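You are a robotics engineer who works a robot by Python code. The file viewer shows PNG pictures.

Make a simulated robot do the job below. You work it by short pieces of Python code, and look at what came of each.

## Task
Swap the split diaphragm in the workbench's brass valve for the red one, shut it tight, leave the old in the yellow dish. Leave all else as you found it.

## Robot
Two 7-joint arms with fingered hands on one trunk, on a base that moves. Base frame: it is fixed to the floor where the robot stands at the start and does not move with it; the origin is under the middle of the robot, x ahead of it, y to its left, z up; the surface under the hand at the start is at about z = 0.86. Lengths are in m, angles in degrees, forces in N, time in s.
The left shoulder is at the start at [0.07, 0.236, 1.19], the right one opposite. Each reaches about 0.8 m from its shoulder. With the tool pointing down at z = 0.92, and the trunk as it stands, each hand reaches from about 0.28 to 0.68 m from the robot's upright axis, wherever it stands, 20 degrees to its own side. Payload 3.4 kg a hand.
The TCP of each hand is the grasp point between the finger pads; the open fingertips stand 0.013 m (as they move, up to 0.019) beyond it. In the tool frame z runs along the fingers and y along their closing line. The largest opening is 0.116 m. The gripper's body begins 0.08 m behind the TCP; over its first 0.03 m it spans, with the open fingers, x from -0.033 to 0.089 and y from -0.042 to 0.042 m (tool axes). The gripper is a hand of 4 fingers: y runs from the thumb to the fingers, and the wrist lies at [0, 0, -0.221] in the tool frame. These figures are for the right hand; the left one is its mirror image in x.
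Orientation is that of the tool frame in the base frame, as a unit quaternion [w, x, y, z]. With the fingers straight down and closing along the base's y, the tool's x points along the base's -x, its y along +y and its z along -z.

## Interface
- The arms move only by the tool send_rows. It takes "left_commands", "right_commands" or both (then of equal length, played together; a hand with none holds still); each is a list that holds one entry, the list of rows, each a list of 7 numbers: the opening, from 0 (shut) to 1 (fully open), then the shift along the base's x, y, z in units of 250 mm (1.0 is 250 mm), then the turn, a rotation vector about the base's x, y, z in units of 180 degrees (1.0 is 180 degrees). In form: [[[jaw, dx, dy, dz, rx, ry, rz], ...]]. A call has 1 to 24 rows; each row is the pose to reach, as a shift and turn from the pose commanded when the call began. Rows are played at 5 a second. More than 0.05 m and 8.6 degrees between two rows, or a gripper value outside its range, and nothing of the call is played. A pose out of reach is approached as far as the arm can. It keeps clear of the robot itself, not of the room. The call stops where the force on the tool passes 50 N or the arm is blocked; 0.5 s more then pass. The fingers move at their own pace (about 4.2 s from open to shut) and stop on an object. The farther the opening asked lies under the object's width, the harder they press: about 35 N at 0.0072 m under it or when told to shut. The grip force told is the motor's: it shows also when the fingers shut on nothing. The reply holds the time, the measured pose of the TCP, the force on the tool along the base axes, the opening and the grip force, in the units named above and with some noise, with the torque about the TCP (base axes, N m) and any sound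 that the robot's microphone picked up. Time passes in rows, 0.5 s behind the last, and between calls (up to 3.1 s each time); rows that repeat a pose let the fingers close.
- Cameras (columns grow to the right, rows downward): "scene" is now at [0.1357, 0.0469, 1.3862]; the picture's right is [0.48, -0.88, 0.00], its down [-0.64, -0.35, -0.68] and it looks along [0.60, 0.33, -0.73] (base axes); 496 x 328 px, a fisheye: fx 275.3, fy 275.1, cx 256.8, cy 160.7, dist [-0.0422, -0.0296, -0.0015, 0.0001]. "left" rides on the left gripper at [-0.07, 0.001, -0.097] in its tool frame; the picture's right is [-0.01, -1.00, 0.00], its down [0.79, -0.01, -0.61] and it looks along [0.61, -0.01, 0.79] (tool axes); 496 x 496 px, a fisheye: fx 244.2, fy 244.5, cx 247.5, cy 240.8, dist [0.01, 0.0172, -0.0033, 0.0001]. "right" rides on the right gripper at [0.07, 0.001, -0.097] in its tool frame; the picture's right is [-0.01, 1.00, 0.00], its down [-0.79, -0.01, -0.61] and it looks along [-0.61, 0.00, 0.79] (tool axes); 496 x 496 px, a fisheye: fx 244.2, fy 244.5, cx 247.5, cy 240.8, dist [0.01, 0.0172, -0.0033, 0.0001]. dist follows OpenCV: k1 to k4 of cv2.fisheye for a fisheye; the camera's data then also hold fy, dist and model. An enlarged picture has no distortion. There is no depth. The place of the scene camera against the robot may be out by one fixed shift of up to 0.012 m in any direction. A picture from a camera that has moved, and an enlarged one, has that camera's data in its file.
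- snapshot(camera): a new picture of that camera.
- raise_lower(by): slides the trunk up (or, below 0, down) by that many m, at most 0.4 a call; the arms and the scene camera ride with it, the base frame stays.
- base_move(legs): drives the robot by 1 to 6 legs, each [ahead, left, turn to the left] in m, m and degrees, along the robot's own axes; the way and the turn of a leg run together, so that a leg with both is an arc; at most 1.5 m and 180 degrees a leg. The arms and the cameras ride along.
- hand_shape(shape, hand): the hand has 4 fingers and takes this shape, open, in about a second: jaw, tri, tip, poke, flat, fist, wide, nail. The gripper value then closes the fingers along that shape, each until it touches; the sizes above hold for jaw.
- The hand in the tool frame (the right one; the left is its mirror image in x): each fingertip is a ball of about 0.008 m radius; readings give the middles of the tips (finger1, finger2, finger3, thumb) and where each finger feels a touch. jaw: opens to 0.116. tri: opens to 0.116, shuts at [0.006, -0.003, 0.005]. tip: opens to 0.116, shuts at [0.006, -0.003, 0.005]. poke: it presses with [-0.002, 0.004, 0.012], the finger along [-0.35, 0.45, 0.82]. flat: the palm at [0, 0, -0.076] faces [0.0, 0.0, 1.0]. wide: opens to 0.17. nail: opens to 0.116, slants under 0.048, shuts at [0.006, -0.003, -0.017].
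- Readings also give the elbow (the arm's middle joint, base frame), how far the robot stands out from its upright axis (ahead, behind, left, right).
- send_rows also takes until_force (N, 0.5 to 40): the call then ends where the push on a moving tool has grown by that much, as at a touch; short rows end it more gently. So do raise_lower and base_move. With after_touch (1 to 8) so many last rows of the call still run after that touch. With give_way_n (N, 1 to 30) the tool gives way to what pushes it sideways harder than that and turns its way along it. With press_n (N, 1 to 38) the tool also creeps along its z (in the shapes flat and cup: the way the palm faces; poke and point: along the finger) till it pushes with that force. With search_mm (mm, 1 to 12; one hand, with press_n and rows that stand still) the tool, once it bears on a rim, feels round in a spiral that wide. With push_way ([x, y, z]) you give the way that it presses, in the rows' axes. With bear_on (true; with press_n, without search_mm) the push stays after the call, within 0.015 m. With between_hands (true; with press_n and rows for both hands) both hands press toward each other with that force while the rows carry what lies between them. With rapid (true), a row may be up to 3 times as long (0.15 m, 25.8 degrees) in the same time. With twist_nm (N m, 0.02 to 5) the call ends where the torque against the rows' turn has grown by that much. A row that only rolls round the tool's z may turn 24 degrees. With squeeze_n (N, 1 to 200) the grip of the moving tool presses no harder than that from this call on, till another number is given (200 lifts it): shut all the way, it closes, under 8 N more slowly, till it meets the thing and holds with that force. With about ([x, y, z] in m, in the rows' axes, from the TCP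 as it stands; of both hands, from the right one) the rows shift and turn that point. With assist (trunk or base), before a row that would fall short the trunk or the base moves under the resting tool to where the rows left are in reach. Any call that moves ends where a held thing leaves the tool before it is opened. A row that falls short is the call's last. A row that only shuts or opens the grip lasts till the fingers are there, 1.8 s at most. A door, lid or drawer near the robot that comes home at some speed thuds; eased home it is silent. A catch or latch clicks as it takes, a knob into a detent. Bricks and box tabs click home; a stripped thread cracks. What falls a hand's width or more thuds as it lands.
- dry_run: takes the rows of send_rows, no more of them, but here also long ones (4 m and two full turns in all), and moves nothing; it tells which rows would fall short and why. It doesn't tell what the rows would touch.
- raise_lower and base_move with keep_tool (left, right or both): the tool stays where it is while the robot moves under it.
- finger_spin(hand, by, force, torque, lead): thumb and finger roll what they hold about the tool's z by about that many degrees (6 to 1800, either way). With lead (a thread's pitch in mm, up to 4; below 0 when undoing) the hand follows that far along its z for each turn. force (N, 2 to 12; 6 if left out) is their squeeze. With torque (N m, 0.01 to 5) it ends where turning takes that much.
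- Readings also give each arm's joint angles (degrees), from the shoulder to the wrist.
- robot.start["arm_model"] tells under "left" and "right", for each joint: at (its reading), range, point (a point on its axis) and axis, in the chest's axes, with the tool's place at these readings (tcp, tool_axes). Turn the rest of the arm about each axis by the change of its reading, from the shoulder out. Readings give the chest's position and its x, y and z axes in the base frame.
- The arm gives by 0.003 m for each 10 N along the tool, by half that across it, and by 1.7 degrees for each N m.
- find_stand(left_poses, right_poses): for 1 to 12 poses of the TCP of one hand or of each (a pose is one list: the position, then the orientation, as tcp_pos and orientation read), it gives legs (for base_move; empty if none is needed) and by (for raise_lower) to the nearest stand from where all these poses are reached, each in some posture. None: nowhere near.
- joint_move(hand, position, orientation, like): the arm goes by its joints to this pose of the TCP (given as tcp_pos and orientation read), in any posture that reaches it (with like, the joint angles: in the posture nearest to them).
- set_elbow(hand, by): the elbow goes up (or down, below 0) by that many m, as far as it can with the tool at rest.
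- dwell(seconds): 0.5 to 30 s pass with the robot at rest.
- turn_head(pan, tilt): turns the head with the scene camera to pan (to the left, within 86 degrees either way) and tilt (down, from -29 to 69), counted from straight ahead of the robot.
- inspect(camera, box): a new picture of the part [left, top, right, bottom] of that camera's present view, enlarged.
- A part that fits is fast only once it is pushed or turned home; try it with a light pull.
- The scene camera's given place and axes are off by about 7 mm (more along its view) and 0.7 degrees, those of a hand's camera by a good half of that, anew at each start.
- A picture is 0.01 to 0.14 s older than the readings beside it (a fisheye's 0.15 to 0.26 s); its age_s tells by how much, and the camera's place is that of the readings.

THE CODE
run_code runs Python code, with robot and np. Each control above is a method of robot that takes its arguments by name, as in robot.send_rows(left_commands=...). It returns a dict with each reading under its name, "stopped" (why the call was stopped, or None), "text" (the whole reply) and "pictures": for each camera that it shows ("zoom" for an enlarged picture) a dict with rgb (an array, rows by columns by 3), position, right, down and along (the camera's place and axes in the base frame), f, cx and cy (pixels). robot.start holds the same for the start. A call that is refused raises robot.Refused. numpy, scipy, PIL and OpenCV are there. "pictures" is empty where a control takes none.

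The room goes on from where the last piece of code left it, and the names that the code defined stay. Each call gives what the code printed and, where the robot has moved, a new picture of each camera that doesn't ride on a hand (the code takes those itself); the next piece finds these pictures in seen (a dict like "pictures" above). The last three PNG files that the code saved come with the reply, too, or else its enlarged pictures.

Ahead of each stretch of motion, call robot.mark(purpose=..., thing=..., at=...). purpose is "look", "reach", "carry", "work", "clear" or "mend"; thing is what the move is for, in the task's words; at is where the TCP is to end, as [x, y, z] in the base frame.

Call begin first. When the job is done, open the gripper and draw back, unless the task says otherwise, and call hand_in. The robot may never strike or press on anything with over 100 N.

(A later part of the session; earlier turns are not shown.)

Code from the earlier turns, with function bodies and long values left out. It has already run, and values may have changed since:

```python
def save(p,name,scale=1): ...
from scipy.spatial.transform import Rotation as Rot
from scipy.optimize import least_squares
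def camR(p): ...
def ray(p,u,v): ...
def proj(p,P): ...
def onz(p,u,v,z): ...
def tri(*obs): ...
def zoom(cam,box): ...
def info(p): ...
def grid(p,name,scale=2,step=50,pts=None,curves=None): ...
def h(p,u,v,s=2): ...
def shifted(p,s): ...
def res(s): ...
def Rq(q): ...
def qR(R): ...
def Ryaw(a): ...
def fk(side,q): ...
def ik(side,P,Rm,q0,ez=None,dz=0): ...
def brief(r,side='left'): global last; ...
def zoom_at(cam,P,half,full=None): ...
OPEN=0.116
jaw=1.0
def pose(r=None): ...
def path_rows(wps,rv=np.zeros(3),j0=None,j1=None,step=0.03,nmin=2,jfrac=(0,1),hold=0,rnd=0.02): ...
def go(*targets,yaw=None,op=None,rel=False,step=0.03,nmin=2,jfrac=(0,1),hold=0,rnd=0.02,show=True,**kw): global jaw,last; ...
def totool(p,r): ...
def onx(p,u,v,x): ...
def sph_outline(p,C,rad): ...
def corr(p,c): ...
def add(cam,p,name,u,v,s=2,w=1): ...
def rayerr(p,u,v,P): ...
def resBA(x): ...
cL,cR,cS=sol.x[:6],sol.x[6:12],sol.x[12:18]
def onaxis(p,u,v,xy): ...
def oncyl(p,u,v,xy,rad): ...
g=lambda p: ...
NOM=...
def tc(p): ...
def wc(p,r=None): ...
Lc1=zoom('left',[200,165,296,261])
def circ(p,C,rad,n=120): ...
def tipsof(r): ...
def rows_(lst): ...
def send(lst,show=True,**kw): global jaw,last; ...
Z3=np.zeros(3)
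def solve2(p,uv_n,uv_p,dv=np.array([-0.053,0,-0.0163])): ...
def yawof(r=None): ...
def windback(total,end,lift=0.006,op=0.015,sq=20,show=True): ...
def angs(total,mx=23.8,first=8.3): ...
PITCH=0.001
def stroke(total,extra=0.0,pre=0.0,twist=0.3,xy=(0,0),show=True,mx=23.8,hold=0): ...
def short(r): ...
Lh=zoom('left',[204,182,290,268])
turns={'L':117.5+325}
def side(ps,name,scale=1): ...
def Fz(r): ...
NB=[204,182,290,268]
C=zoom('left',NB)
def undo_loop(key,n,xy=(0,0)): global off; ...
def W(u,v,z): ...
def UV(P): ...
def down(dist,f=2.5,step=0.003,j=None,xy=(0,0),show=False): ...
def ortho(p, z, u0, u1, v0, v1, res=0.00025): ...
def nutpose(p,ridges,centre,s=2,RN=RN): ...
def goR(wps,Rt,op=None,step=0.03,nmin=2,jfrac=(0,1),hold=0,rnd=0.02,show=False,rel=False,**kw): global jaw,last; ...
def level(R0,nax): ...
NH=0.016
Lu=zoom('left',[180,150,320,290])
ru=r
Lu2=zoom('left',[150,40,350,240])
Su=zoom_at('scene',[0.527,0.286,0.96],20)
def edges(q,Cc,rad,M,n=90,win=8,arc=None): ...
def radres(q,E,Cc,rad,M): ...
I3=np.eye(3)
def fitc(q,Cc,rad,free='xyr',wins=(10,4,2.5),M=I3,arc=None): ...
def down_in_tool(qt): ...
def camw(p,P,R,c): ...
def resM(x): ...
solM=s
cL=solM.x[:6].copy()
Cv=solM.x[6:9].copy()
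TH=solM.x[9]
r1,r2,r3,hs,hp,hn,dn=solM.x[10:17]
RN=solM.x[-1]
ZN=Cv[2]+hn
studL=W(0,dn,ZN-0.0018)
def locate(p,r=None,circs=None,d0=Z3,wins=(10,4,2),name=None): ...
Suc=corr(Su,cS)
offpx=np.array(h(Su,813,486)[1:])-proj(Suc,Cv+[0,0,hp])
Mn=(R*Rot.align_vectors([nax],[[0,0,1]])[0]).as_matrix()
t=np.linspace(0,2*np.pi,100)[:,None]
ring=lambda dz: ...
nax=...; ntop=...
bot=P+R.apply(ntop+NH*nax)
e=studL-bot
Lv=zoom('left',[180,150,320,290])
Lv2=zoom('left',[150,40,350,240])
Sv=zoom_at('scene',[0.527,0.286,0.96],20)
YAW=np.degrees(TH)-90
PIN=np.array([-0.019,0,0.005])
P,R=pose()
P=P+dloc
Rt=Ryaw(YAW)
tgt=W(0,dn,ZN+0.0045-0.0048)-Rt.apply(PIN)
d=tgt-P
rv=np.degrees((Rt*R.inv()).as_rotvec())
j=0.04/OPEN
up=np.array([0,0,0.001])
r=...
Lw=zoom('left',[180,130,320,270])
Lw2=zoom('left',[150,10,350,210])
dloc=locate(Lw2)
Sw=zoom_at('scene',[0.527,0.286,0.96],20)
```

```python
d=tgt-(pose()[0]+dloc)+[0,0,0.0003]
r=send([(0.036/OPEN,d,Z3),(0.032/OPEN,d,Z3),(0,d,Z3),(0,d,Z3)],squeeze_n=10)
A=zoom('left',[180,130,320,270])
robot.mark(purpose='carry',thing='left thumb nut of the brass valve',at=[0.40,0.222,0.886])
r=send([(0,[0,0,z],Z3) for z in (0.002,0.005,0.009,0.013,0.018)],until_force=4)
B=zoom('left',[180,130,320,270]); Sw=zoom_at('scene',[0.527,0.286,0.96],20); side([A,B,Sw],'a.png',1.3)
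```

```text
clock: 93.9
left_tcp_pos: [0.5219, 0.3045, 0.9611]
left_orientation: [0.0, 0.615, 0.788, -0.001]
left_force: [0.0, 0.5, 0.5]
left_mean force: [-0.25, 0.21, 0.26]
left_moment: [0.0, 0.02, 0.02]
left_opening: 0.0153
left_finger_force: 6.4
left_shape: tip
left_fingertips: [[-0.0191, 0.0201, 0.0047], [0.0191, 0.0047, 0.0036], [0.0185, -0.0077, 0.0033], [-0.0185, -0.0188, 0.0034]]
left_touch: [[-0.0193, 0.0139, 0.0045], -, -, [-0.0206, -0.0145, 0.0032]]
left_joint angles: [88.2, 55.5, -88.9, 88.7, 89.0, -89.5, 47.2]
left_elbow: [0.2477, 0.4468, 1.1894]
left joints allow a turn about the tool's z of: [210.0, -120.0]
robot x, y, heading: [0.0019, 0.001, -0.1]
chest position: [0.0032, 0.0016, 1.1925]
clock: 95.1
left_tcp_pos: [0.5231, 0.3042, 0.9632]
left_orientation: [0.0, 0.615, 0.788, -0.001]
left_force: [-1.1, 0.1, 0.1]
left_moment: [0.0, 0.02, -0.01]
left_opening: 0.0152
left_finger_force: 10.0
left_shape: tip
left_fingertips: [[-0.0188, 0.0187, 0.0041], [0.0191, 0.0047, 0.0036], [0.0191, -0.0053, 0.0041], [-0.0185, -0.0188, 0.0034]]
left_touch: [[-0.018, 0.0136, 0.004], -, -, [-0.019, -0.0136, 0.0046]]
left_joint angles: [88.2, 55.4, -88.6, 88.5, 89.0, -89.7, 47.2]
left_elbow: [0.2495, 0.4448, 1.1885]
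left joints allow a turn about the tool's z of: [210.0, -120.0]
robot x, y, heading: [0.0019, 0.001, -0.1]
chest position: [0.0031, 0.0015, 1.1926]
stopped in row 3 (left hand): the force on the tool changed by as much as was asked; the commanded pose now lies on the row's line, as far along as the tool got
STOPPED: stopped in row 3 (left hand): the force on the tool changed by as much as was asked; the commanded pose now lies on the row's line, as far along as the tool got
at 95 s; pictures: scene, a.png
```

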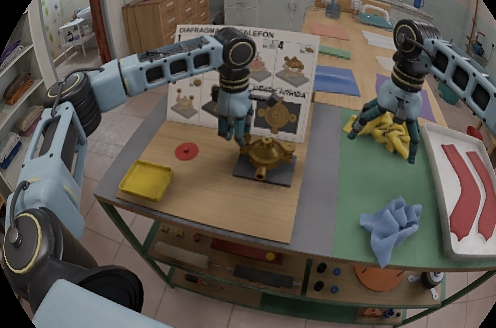

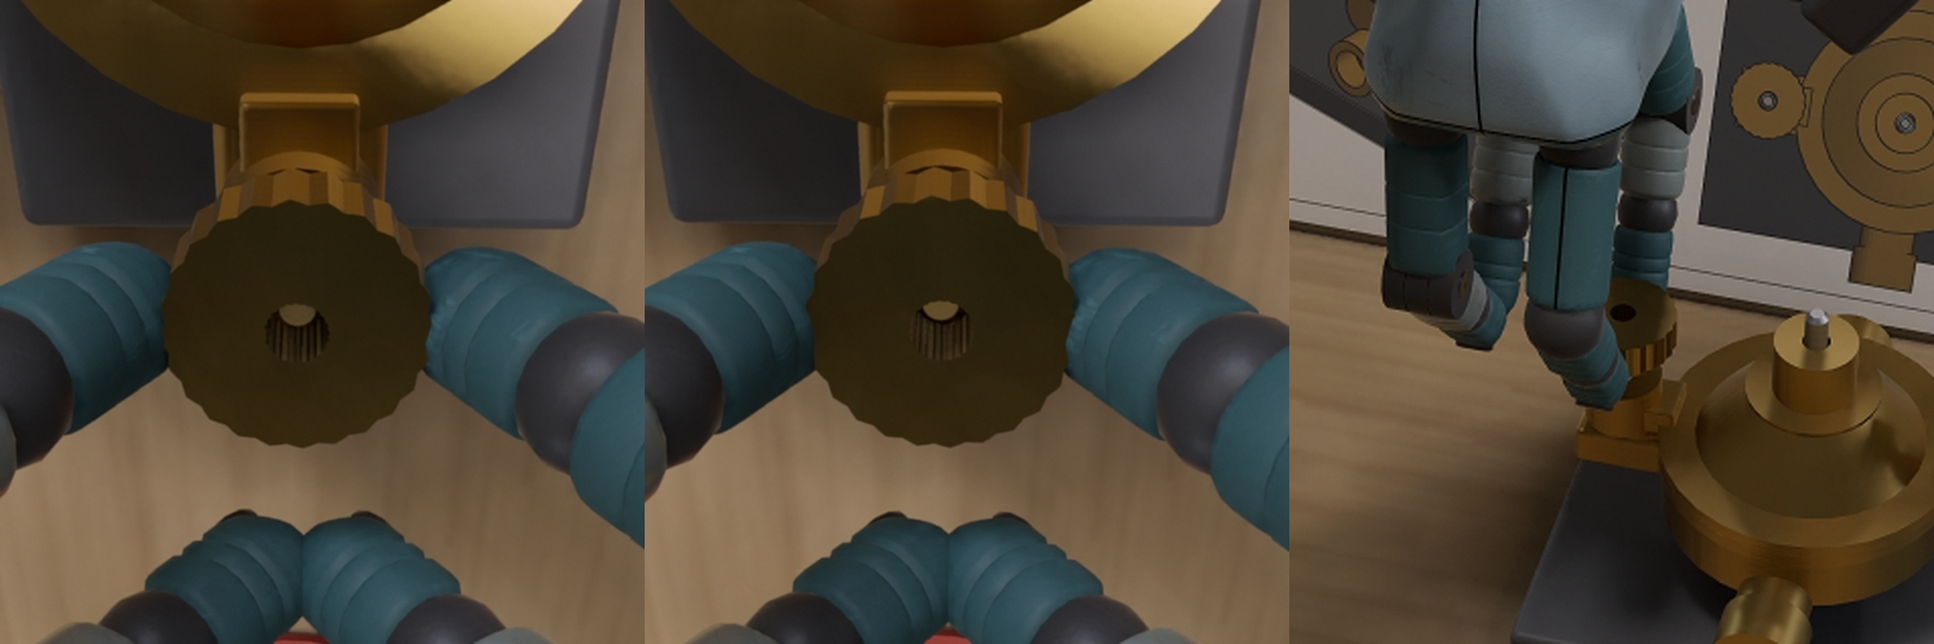

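```python
def ab(): return list(map(float,pose()[1].apply(PIN)))
r=send([(0,[0,0,z],[0,0,a]) for z,a in ((0.0003,5),(0.0006,12),(0.001,19),(0.002,24),(0.005,25),(0.009,25),(0.013,25),(0.018,25))],until_force=5,about=ab())
B=zoom('left',[180,130,320,270]); Sw=zoom_at('scene',[0.527,0.286,0.96],20); side([B,Sw],'a.png',1.5)
```

```text
clock: 97.2
left_tcp_pos: [0.5157, 0.302, 0.9799]
left_orientation: [0.002, 0.429, 0.903, 0.0]
left_force: [-0.4, -0.2, -1.3]
left_moment: [0.01, 0.03, 0.03]
left_opening: 0.0152
left_finger_force: 10.5
left_shape: tip
left_fingertips: [[-0.0188, 0.0187, 0.0041], [0.0191, 0.0047, 0.0036], [0.0191, -0.0053, 0.0041], [-0.0185, -0.0188, 0.0034]]
left_touch: [[-0.0184, 0.0142, 0.0034], -, -, [-0.0191, -0.0135, 0.004]]
left_joint angles: [88.7, 56.6, -86.2, 91.2, 89.1, -92.3, 73.8]
left_elbow: [0.2464, 0.4469, 1.189]
left joints allow a turn about the tool's z of: [240.0, -90.0]
robot x, y, heading: [0.0019, 0.001, -0.1]
chest position: [0.0031, 0.0014, 1.1925]
at 97 s; pictures: scene, a.png
```

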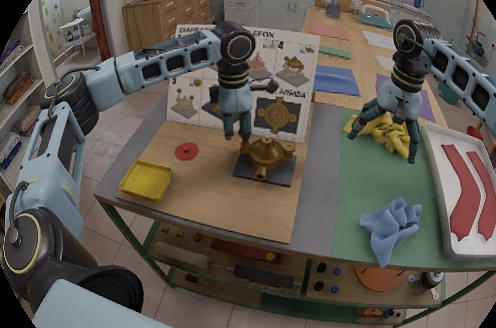

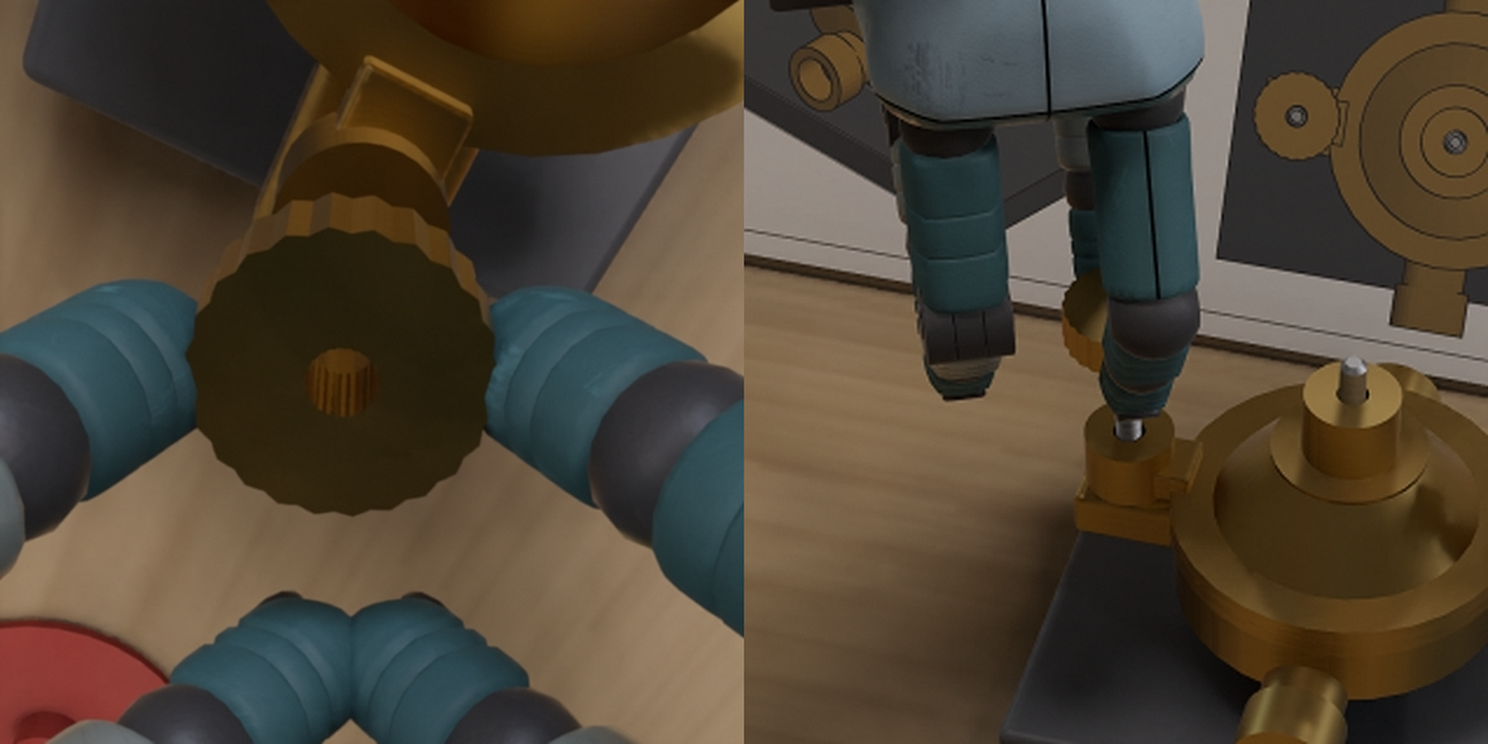

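```python
ZB=0.8685
parkL=W(-0.142,0.01,ZB); parkR=W(-0.142,-0.065,ZB)
Rt=Ryaw(-150); tgt=parkL+[0,0,0.007]-Rt.apply([-0.019,0,0.016])
robot.mark(purpose='carry',thing='left thumb nut of the brass valve',at=list(map(float,tgt-[0,0,0.007])))
r=goR([W(-0.115,0.03,0.982),tgt],Rt,rnd=0.05)
r=down(0.012,f=3,step=0.002)
B=zoom('left',[180,130,320,270]); Sw=zoom_at('scene',parkL+[0,0,0.02],30); side([B,Sw],'a.png',1.5)
```

```text
101.1 [0.4165 0.2169 0.8938] yaw -150.0 j7 -1.5 F [0.4, 0.1, -0.5] M [-0.01, -0.05, 0.02] op 0.0152 9.8 stop: None []
103.1 [0.4168 0.2169 0.8815] yaw -149.9 j7 -1.6 F [0.9, -0.8, 1.1] M [-0.01, 0.0, -0.05] op 0.0152 10.1 stop: stopped in row 6 (left hand): the force on the tool changed by as much as was asked; the commanded pose now lies on the row's line, as far along as the tool got []
at 103 s; pictures: scene, a.png
```

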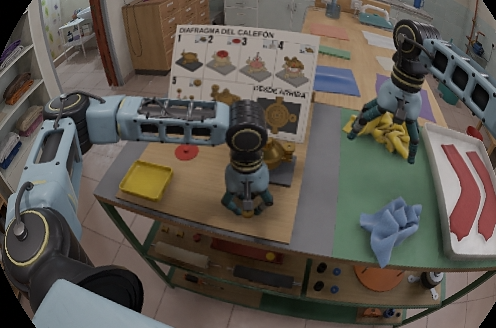

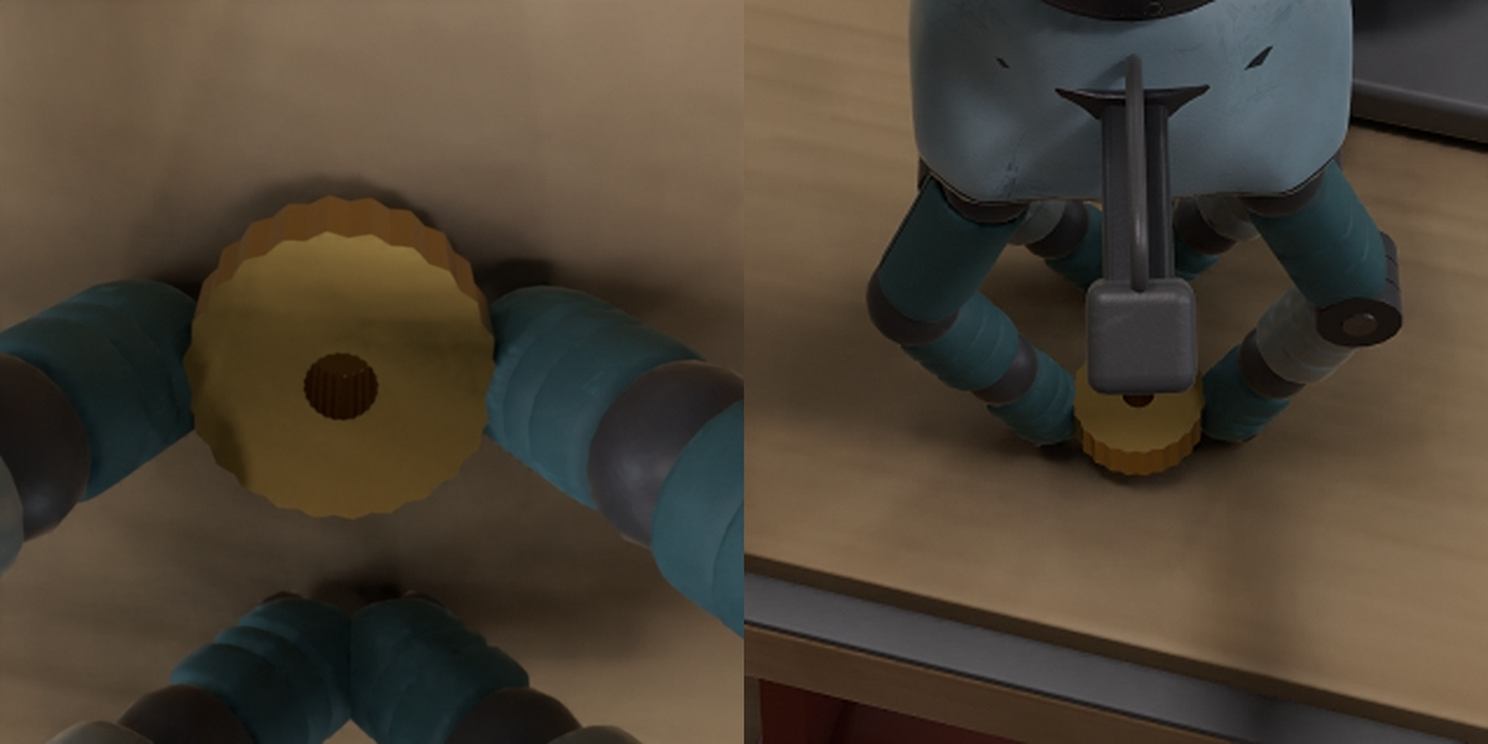

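```python
P,R=pose(); T0=W(0,-dn,0.955)
rows=rows_([(0,[0,0,0.1],Z3)]+[(0,T0-P,[0,0,a]) for a in (20,40,50,60,70,80,100,187)])
print(robot.dry_run(left_commands=[rows])['text'])
nutL_park=P+R.apply([-0.019,0,0.0]); print(nutL_park)
robot.mark(purpose='clear',thing='left thumb nut of the brass valve',at=list(map(float,P+[0,0,0.02])))
j=0.04/OPEN
r=send([(j,Z3,Z3),(j,[0,0,0.004],Z3),(j,[0,0,0.018],Z3)])
B=zoom('left',[180,130,320,270]); Sw=zoom_at('scene',parkL+[0,0,0.02],30); side([B,Sw],'a.png',1.5)
```

```text
every row is in reach
left fingertips at the last pose, as now bent (base frame): [[0.556, 0.21, 0.951], [0.534, 0.176, 0.952], [0.541, 0.167, 0.952], [0.578, 0.179, 0.952]]
[0.4004 0.2074 0.8816]
clock: 105.2
left_tcp_pos: [0.4145, 0.217, 0.9015]
left_orientation: [-0.001, 0.966, 0.26, -0.002]
left_force: [-0.4, 0.7, 0.5]
left_moment: [0.01, 0.01, 0.02]
left_opening: 0.04
left_finger_force: 0.0
left_shape: tip
left_fingertips: [[-0.019, 0.028, 0.0044], [0.0193, 0.0276, 0.0047], [0.0184, -0.0281, 0.0039], [-0.0179, -0.0273, 0.0046]]
left_joint angles: [80.8, 59.6, -92.4, 117.3, 81.0, -83.0, -1.5]
left_elbow: [0.2296, 0.4571, 1.1653]
left joints allow a turn about the tool's z of: [170.0, -170.0]
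robot x, y, heading: [0.0019, 0.001, -0.1]
chest position: [0.0028, 0.0012, 1.1929]
at 105 s; pictures: scene, a.png
```

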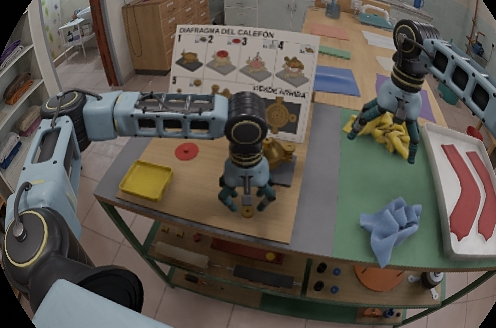

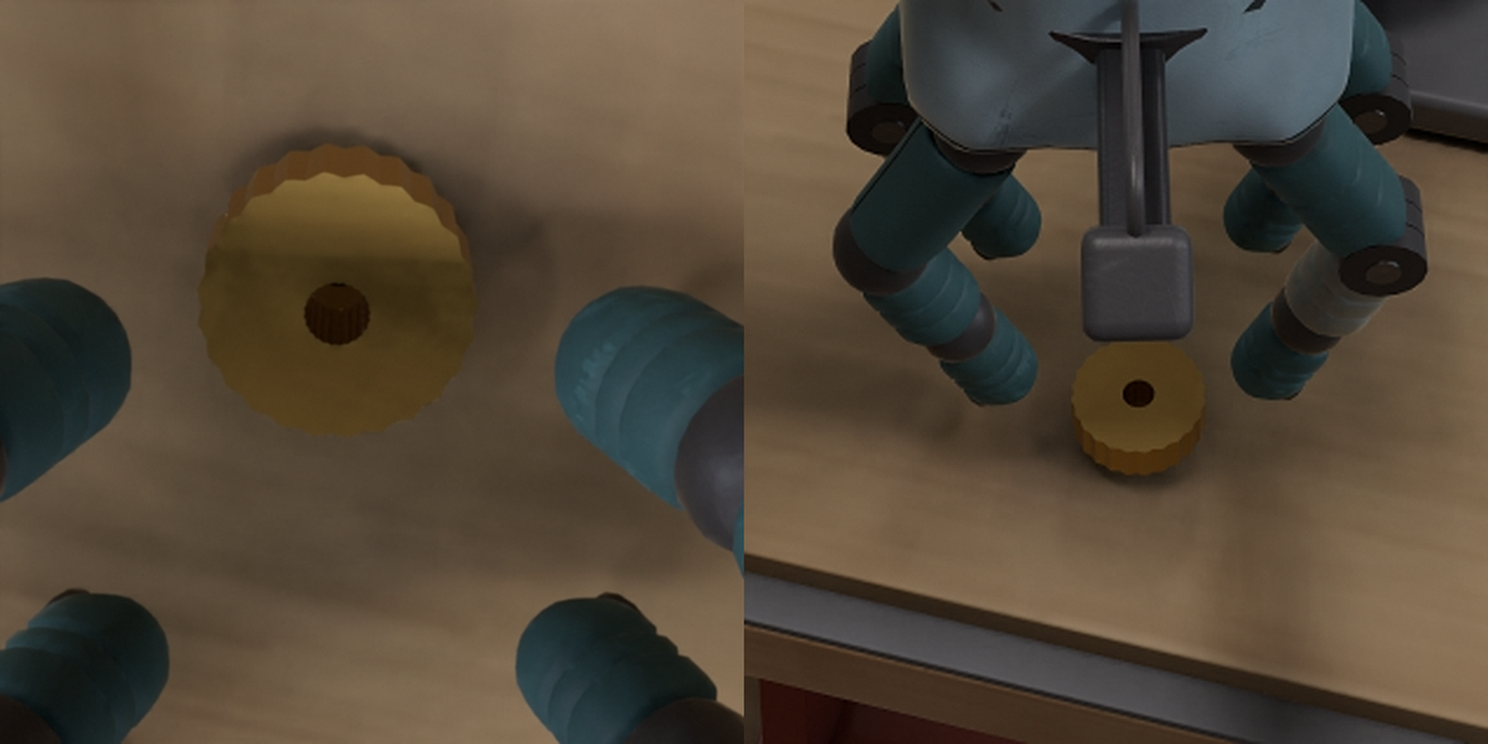

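```python
T0=W(0,-dn,ZN-0.0025)
robot.mark(purpose='reach',thing='right thumb nut of the brass valve',at=list(map(float,T0)))
r=goR([W(-0.095,-0.03,0.985),W(-0.005,-dn,0.985),T0+[0,0,0.014]],Ryaw(74),op=0.018,rnd=0.04,hold=1,show=True)
Lx=zoom('left',[170,150,326,306]); Lx2=zoom_at('left',Cv+[0,0,0.01],100); dloc=locate(Lx2,name='b.png')
P=pose()[0]+dloc; print(T0-P)
grid(Lx,'a.png',curves=[circ(wc(Lx),W(0,-dn,ZN)-dloc,RN)])
```

```text
clock: 110.1
left_tcp_pos: [0.5541, 0.1816, 0.9655]
left_orientation: [-0.004, -0.602, 0.799, 0.002]
left_force: [-0.4, -0.6, -0.7]
left_moment: [0.03, -0.03, -0.03]
left_opening: 0.0169
left_finger_force: 0.0
left_shape: tip
left_fingertips: [[-0.0187, 0.0157, 0.0044], [0.0189, 0.0162, 0.0049], [0.0188, -0.0164, 0.0055], [-0.0188, -0.0168, 0.0048]]
left_joint angles: [87.5, 34.8, -87.1, 77.9, 87.9, -91.0, -153.0]
left_elbow: [0.3139, 0.369, 1.186]
left joints allow a turn about the tool's z of: [10.0, -320.0]
robot x, y, heading: [0.0019, 0.001, -0.1]
chest position: [0.0037, -0.0002, 1.1949]
locate [0.0021 0.0002 0.0001] [77, 81, 73] med 0.066 mm
[-0.0032  0.0011 -0.0123]
at 110 s; pictures: scene, b.png, a.png
```

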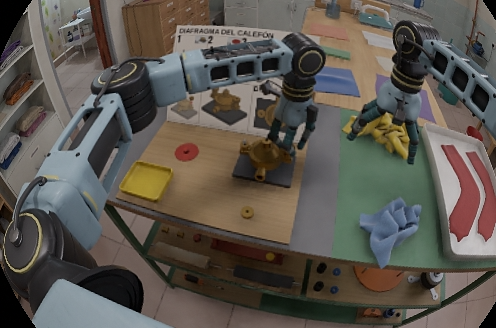

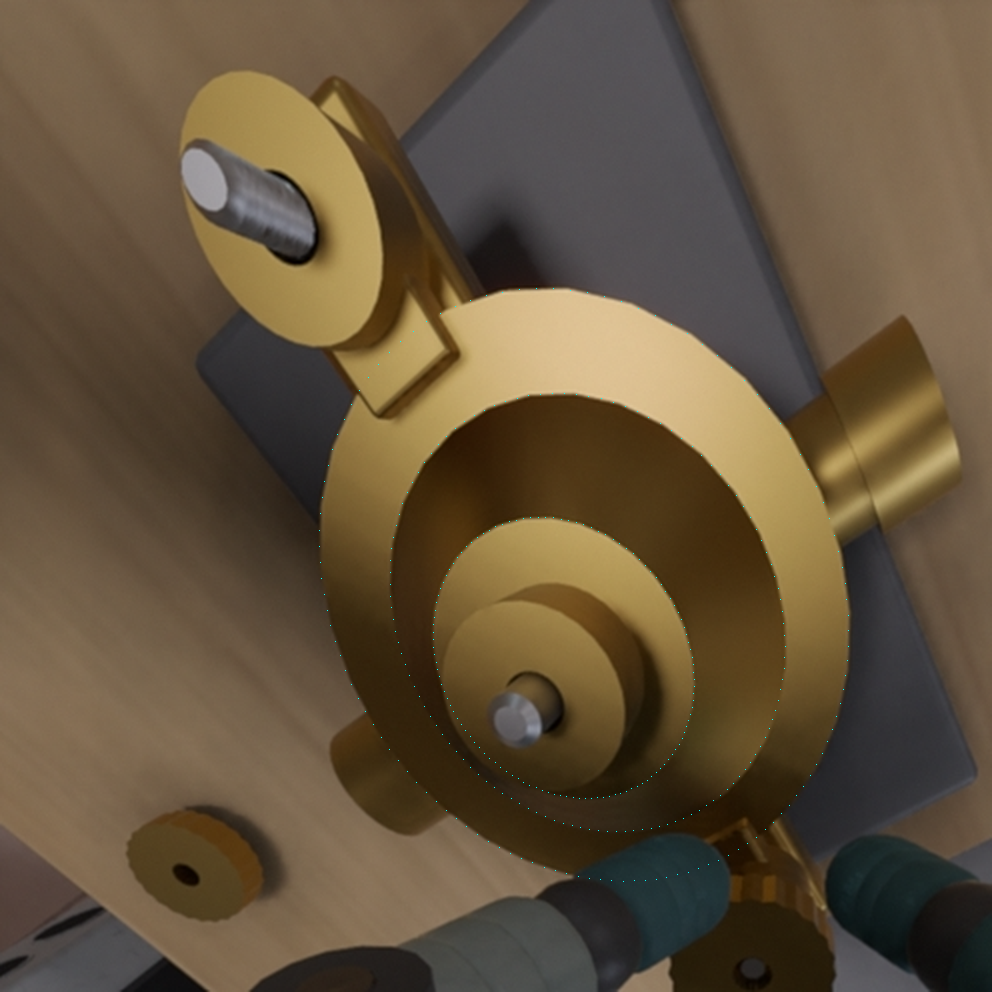

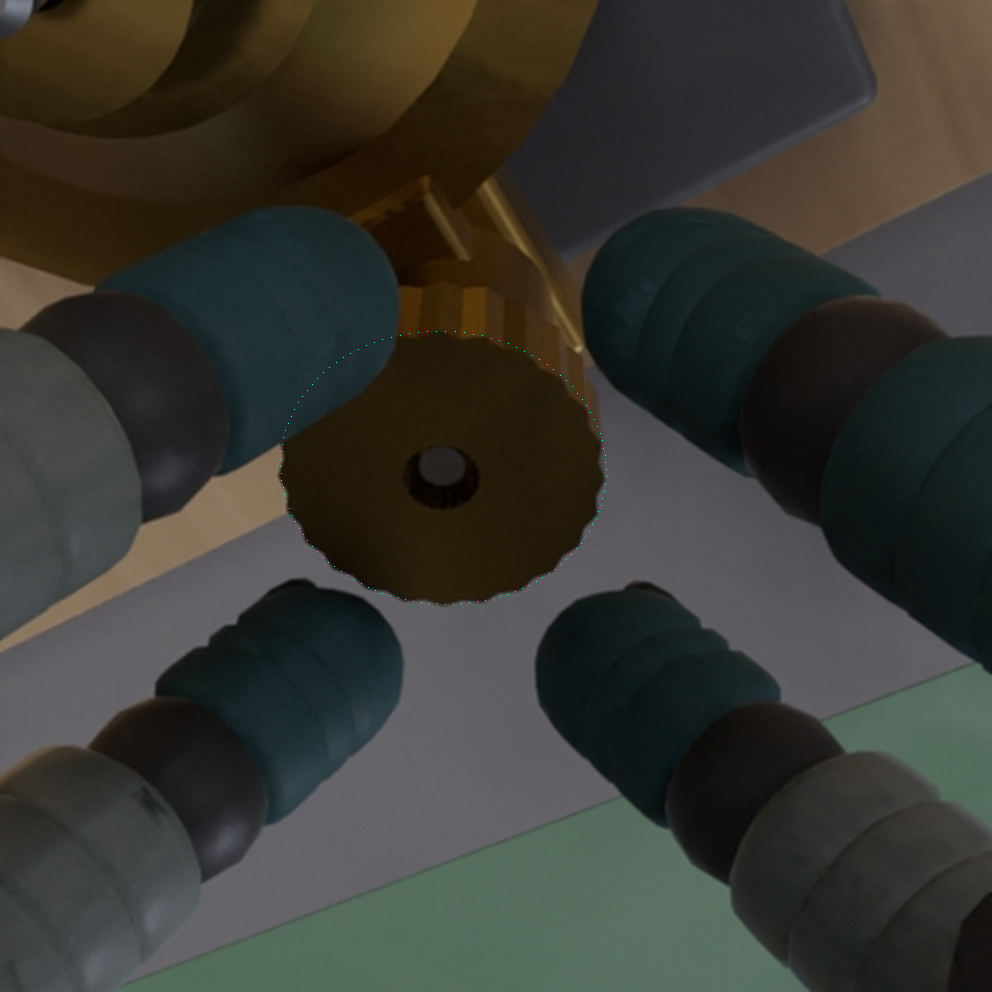

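```python
d=T0-P+[0,0,0.0003]; j=jaw
r=send([(j,d*[0.7,0.7,0.3],Z3),(j,d*[1,1,0.75],Z3),(0.013/OPEN,d,Z3),(0,d,Z3),(0,d,Z3)],squeeze_n=20,show=False); short(r)
A=zoom('left',NB); dloc=locate(zoom_at('left',Cv+[0,0,0.01],100)); e=T0-pose()[0]-dloc; print('left to go',e)
if np.abs(e).max()<0.0025:
    robot.mark(purpose='work',thing='right thumb nut of the brass valve',at=list(map(float,T0)))
    AA=[4,10,20]+[20+a for a in angs(303,first=14)]
    r=send([(0,[0,0,PITCH*a/360],[0,0,a]) for a in AA],twist_nm=0.5,show=False); short(r); turns['R']=323
B=zoom('left',NB); Sw=zoom_at('scene',W(0,-0.02,0.96),42); side([A,B,Sw],'a.png',1.3)
```

```text
113.3 [0.5507 0.1838 0.9546] yaw 74.1 j7 -152.5 F [-1.57, 1.76, 0.96] M [0.07, 0.06, -0.01] op 0.0 19.4 stop: None []
locate [ 0.0015 -0.0006 -0.0012] [72, 80, 68] med 0.074 mm
left to go [ 0.0008 -0.0003 -0.0001]
117.3 [0.551  0.1853 0.9542] yaw 37.2 j7 170.5 F [-0.4, 1.8, -0.1] M [-0.01, -0.02, -0.04] op 0.0 20.6 stop: None []
at 117 s; pictures: scene, a.png
```

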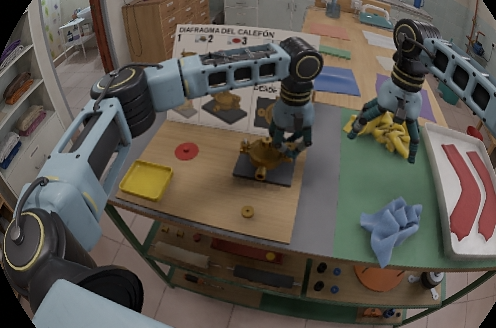

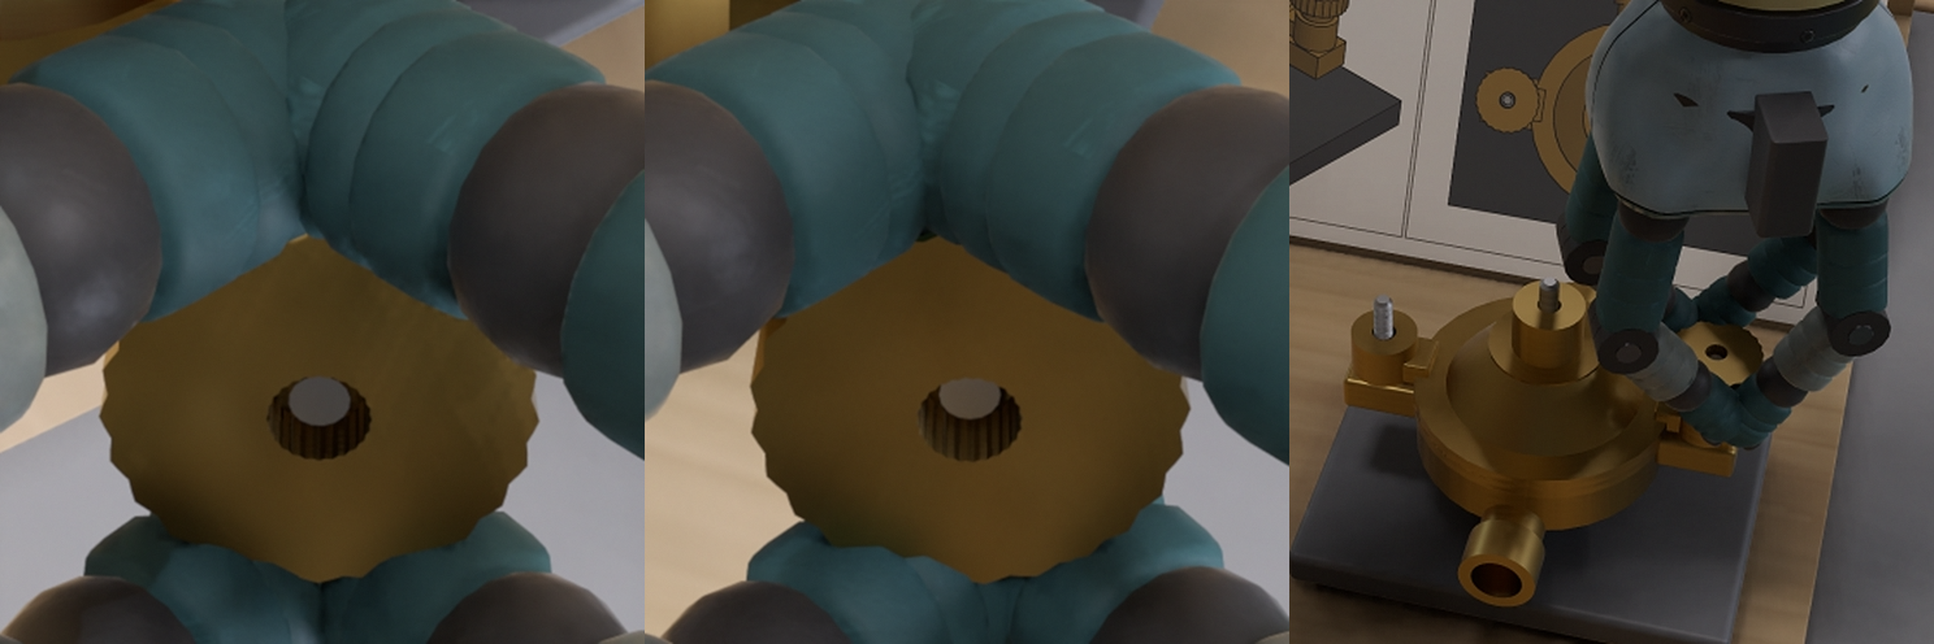

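```python
angs.__defaults__=(23.9,8.3)
ims=[];tight_R=A
for i in range(3):
    r=windback(-327 if i==0 else -325,[0,0.0002 if i==0 else 0,0],lift=0.007,show=False); short(r)
    if r['stopped']: break
    r=stroke(325,show=False); short(r); turns['R']+=325
    ims.append(zoom('left',NB))
    if r['stopped']: break
Sw=zoom_at('scene',W(0,-0.02,0.96),42); side(ims+[Sw],'a.png'); print(turns)
```

```text
122.6 [0.5517 0.1844 0.9548] yaw 70.1 j7 -156.4 F [0.16, 0.63, 0.34] M [-0.01, -0.02, 0.01] op 0.0024 17.9 stop: None []
126.3 [0.5523 0.1847 0.956 ] yaw 35.2 j7 168.6 F [3.1, 1.7, 4.4] M [0.0, -0.04, 0.01] op 0.0 19.9 stop: None []
131.7 [0.5515 0.184  0.9559] yaw 70.2 j7 -156.3 F [-0.19, 1.86, 0.23] M [-0.02, 0.01, -0.02] op 0.0059 17.8 stop: None []
135.3 [0.5523 0.185  0.9588] yaw 34.9 j7 168.2 F [-1.3, -0.6, 2.7] M [0.04, -0.03, -0.03] op 0.0002 20.3 stop: None []
140.2 [0.5522 0.1852 0.9562] yaw 69.9 j7 -156.6 F [-1.38, 0.76, -0.25] M [-0.01, 0.0, -0.01] op 0.008 14.0 stop: None []
143.8 [0.5527 0.1841 0.9579] yaw 35.0 j7 168.3 F [1.1, 0.9, 1.4] M [-0.01, 0.0, -0.04] op 0.0 15.5 stop: None []
{'L': 1742.5, 'R': 1298}
at 144 s; pictures: scene, a.png
```

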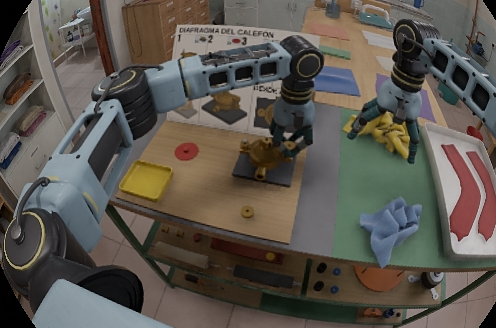

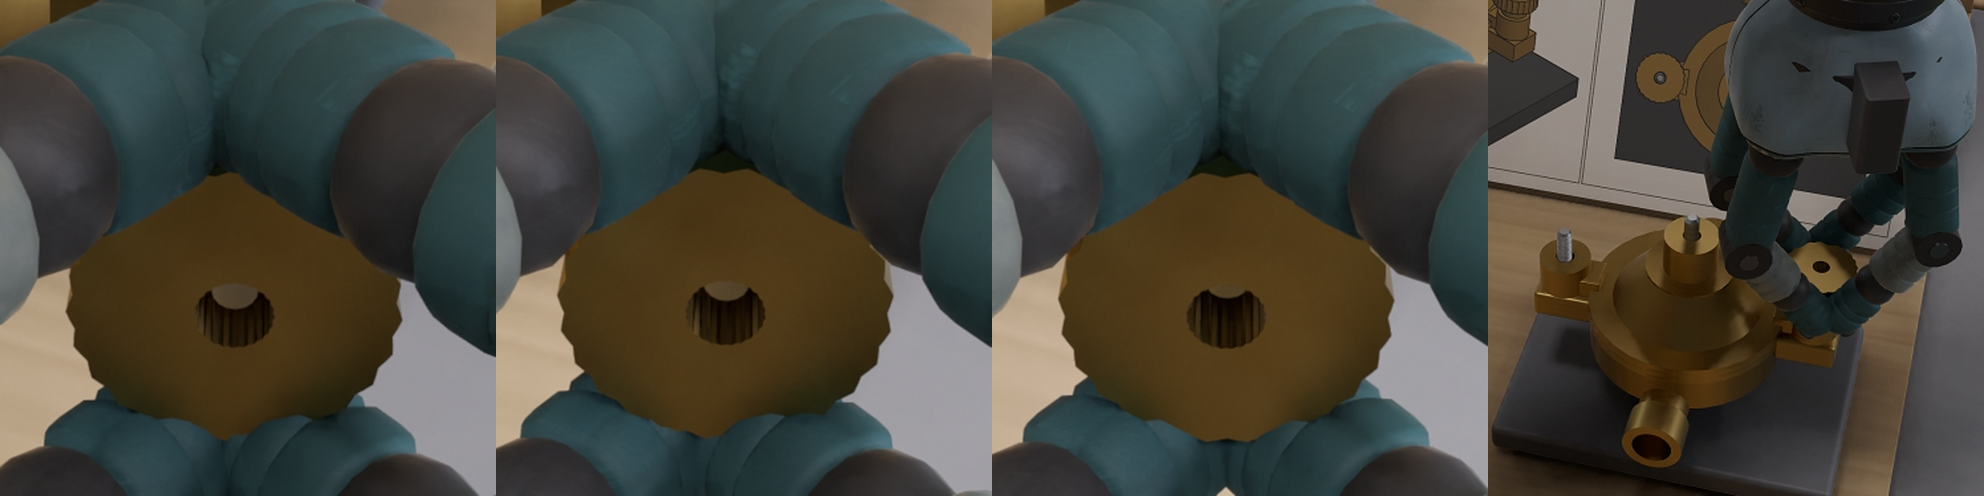

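```python
def studdepth(p,c,edge,ztop,s=2):
    q=tc(p); Cn=onz(*h(q,*c,s),ztop); return onx(*h(q,*edge,s),Cn[0]+0.00198)[2]-ztop
print('L tight',studdepth(Lc1,(497,674),(497,687),-0.0012))
print('L 442',studdepth(Lh,(443,660),(445,656),-0.0045))
print('L rest',studdepth(Lw,(461,551),(462,537),-0.002))
print('R tight',studdepth(tight_R,(319,418),(319,425),-0.0025,1.3))
print('R now',studdepth(ims[-1],(234,317),(234,298),-0.003,1))
print('L 1417',studdepth(C,(232,319),(232,297.5),-0.003,1))
```

```text
L tight 0.0017360710243878796
L 442 0.0029230497900166698
L rest 0.005696289786057128
R tight 0.001874644837618592
R now 0.005539844107563236
L 1417 0.005912095086955141
at 144 s; pictures: none, as the robot has not moved
```

```python
r=windback(-325,[0,0,0],lift=0.007,show=False); short(r)
if not r['stopped']:
    r=stroke(230,extra=0.003,show=False); short(r); turns['R']+=230
B=zoom('left',NB); Sw=zoom_at('scene',W(0,-0.02,0.96),42); side([B,Sw],'a.png',1.5)
```

```text
148.8 [0.5503 0.184  0.9581] yaw 70.2 j7 -156.1 F [0.29, 1.49, 1.17] M [0.03, 0.03, 0.0] op 0.0079 14.6 stop: None []
151.5 [0.5522 0.1848 0.9607] yaw -60.2 j7 73.5 F [-0.4, 0.5, -0.7] M [-0.01, 0.02, 0.0] op 0.0 19.4 stop: None []
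at 152 s; pictures: scene, a.png
```

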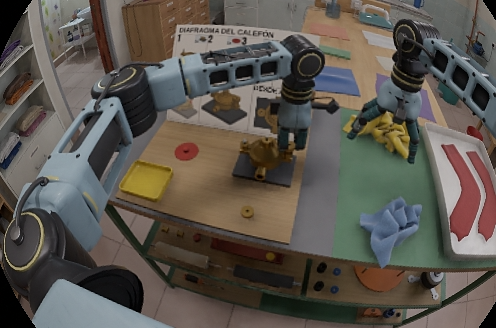

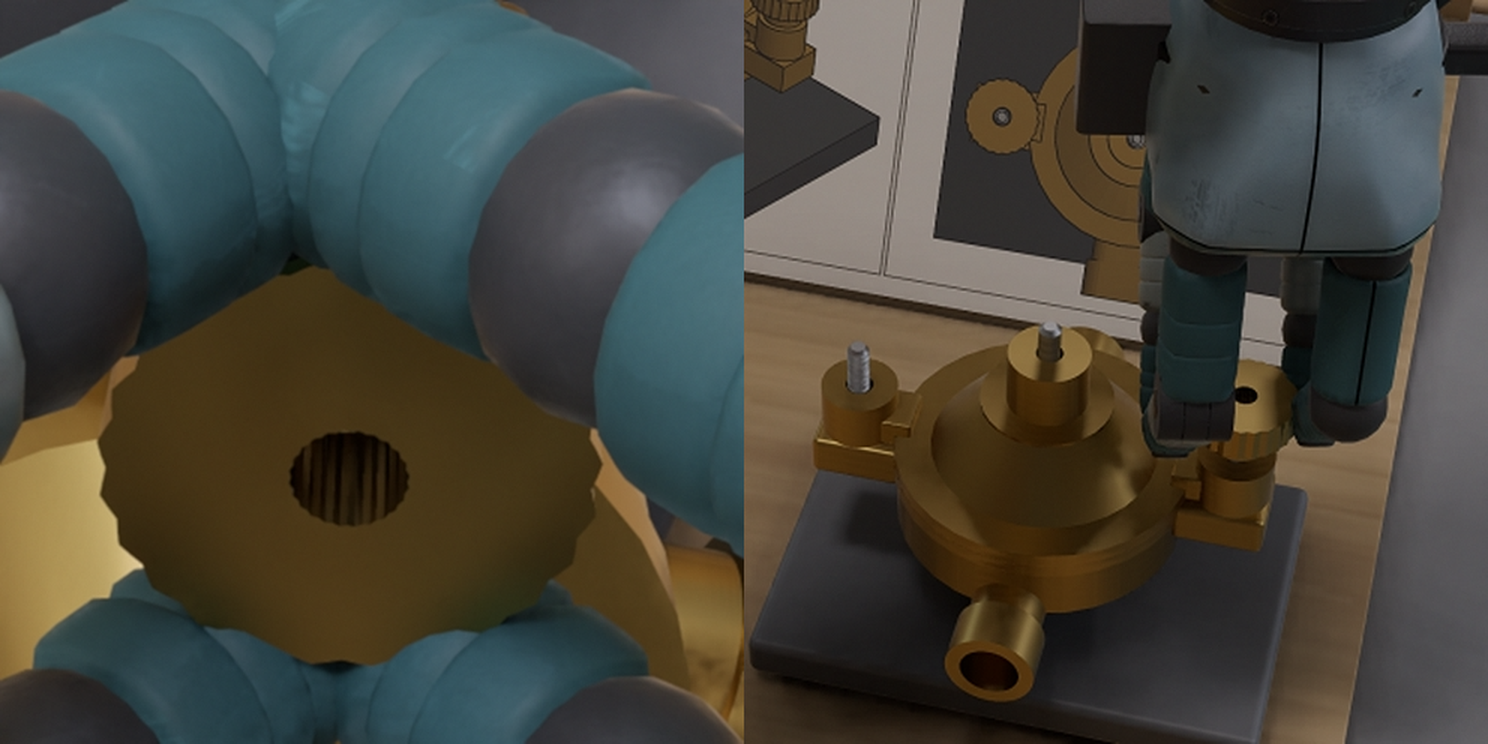

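```python
P,R=pose(); Rt=Ryaw(130); tgt=W(0,-dn,ZN+0.004-0.0048)-Rt.apply(PIN); d=tgt-P+[0,0,0.001]; print(d)
robot.mark(purpose='reach',thing='right thumb nut of the brass valve',at=list(map(float,tgt)))
j=0.018/OPEN; J=0.04/OPEN; up=np.array([0,0,0.007])
L=[(0.008/OPEN,[0,0,-0.002],Z3),(j,[0,0,-0.002],Z3),(j,up*0.5,Z3)]
AA=angs(-158)
L+=[(j if a>-140 else J,up,[0,0,a]) for a in AA]
L+=[(J,up+(d-up)*[0.15,0.15,0],[0,0,-164]),(J,up+(d-up)*[0.45,0.45,0.1],[0,0,-168]),(J,up+(d-up)*[0.8,0.8,0.5],[0,0,-170]),(J,d,[0,0,-170]),(J,d,[0,0,-170])]
r=send(L,twist_nm=0.3,show=False); short(r)
Lw=zoom('left',[180,130,320,270]); dloc=locate(zoom_at('left',Cv+[0,0,0.01],100))
print(tgt-pose()[0]-dloc)
Sw=zoom_at('scene',W(0,-0.02,0.96),20); grid(Lw,'a.png',curves=[circ(tc(Lw),PIN-[0,0,0.0048],RN),circ(wc(Lw),W(0,-dn,ZN+0.004)-dloc,RN,40)]); grid(Sw,'b.png')
```

```text
[ 0.013  -0.0165  0.0003]
155.4 [0.5632 0.1669 0.9618] yaw 129.9 j7 -97.0 F [0.4, 0.2, -0.2] M [-0.01, -0.03, 0.01] op 0.0397 0.1 stop: None []
locate [0.001  0.0003 0.0006] [81, 74, 76] med 0.101 mm
[ 0.001   0.0011 -0.0024]
at 155 s; pictures: scene, a.png, b.png
```

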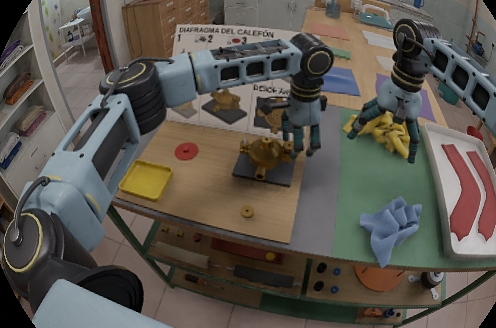

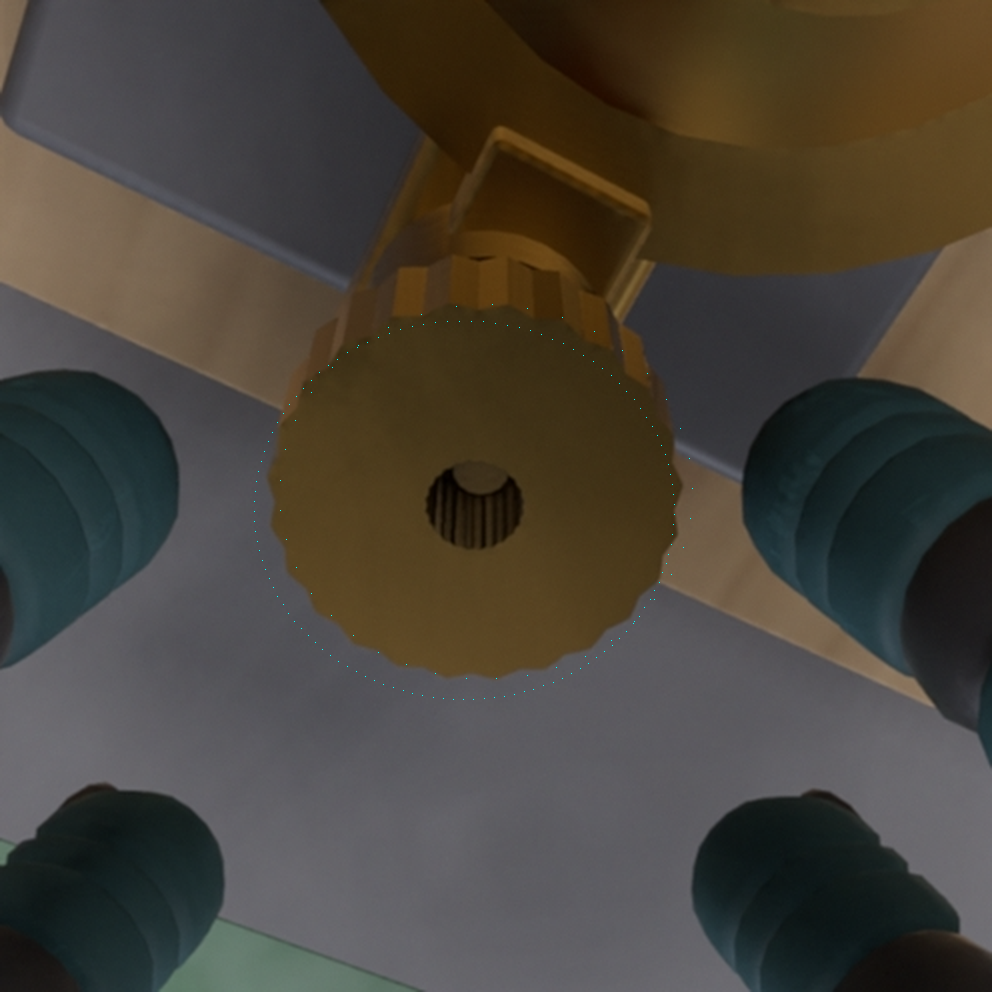

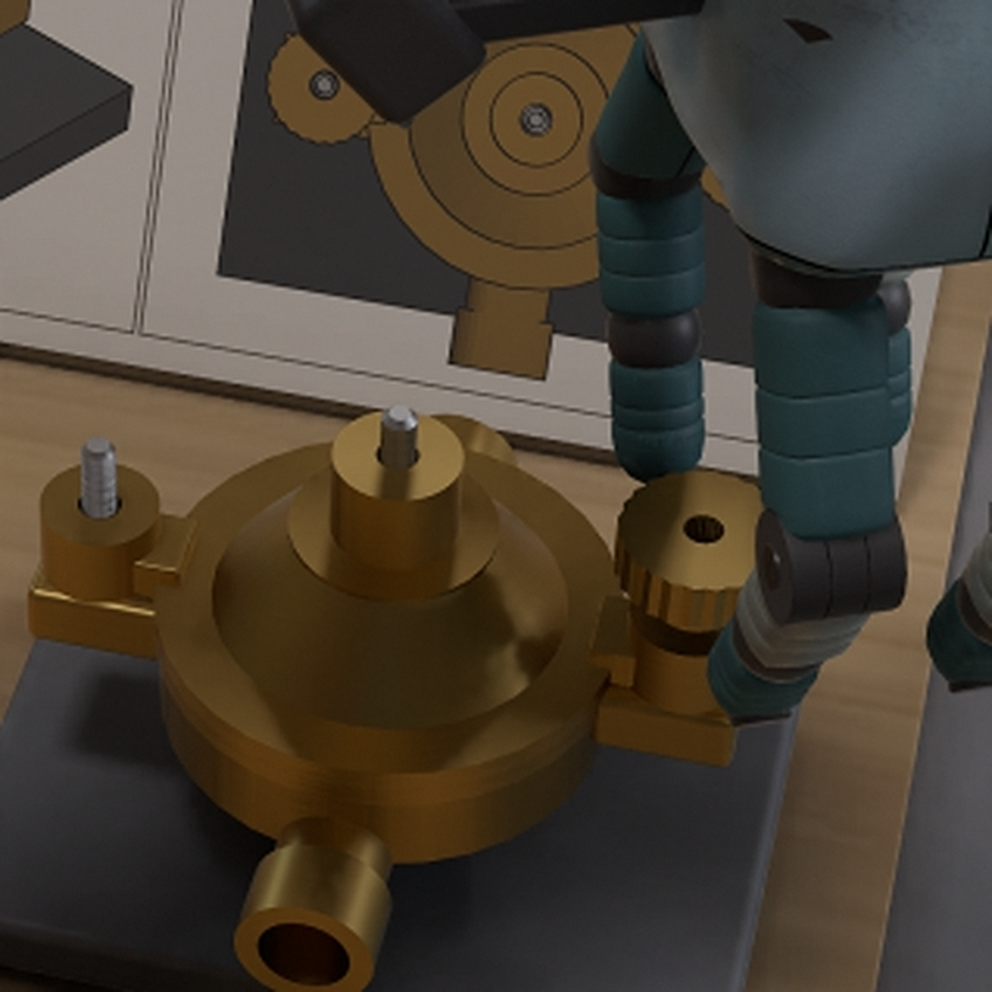

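```python
PB=[180,130,320,270]
d=np.array([0.0005,0.0007,-0.002])
r=send([(0.036/OPEN,d,Z3),(0.032/OPEN,d,Z3),(0,d,Z3),(0,d,Z3)],squeeze_n=10,show=False); short(r); print(r.get('left_touch'))
A=zoom('left',PB)
ZB=0.8665
Rt=Ryaw(135); parkR=W(-0.142,-0.062,ZB); tgt=parkR+[0,0,0.006]-Rt.apply([-0.019,0,0.016])
robot.mark(purpose='carry',thing='right thumb nut of the brass valve',at=list(map(float,tgt-[0,0,0.006])))
r=send([(0,[0,0,z],[0,0,a]) for z,a in ((0.0005,5),(0.001,11),(0.003,15),(0.007,16),(0.012,16),(0.017,16))],until_force=5,about=ab(),show=False); short(r); print(r.get('left_touch'))
B=zoom('left',PB); Sw=zoom_at('scene',W(0,-0.02,0.96),20); side([A,B,Sw],'a.png',1.3)
```

```text
158.8 [0.5656 0.1678 0.9597] yaw 129.9 j7 -97.0 F [0.17, -0.25, 0.18] M [-0.02, 0.02, -0.02] op 0.0143 4.8 stop: None []
[[-0.0201, 0.0135, 0.0055], None, None, [-0.0194, -0.0141, 0.0035]]
160.6 [0.5687 0.1718 0.9754] yaw 145.8 j7 -82.5 F [-0.1, -0.6, 0.0] M [-0.04, 0.01, -0.02] op 0.0147 10.5 stop: None []
[[-0.02, 0.0131, 0.0047], None, None, [-0.0188, -0.0139, 0.0041]]
at 161 s; pictures: scene, a.png
```

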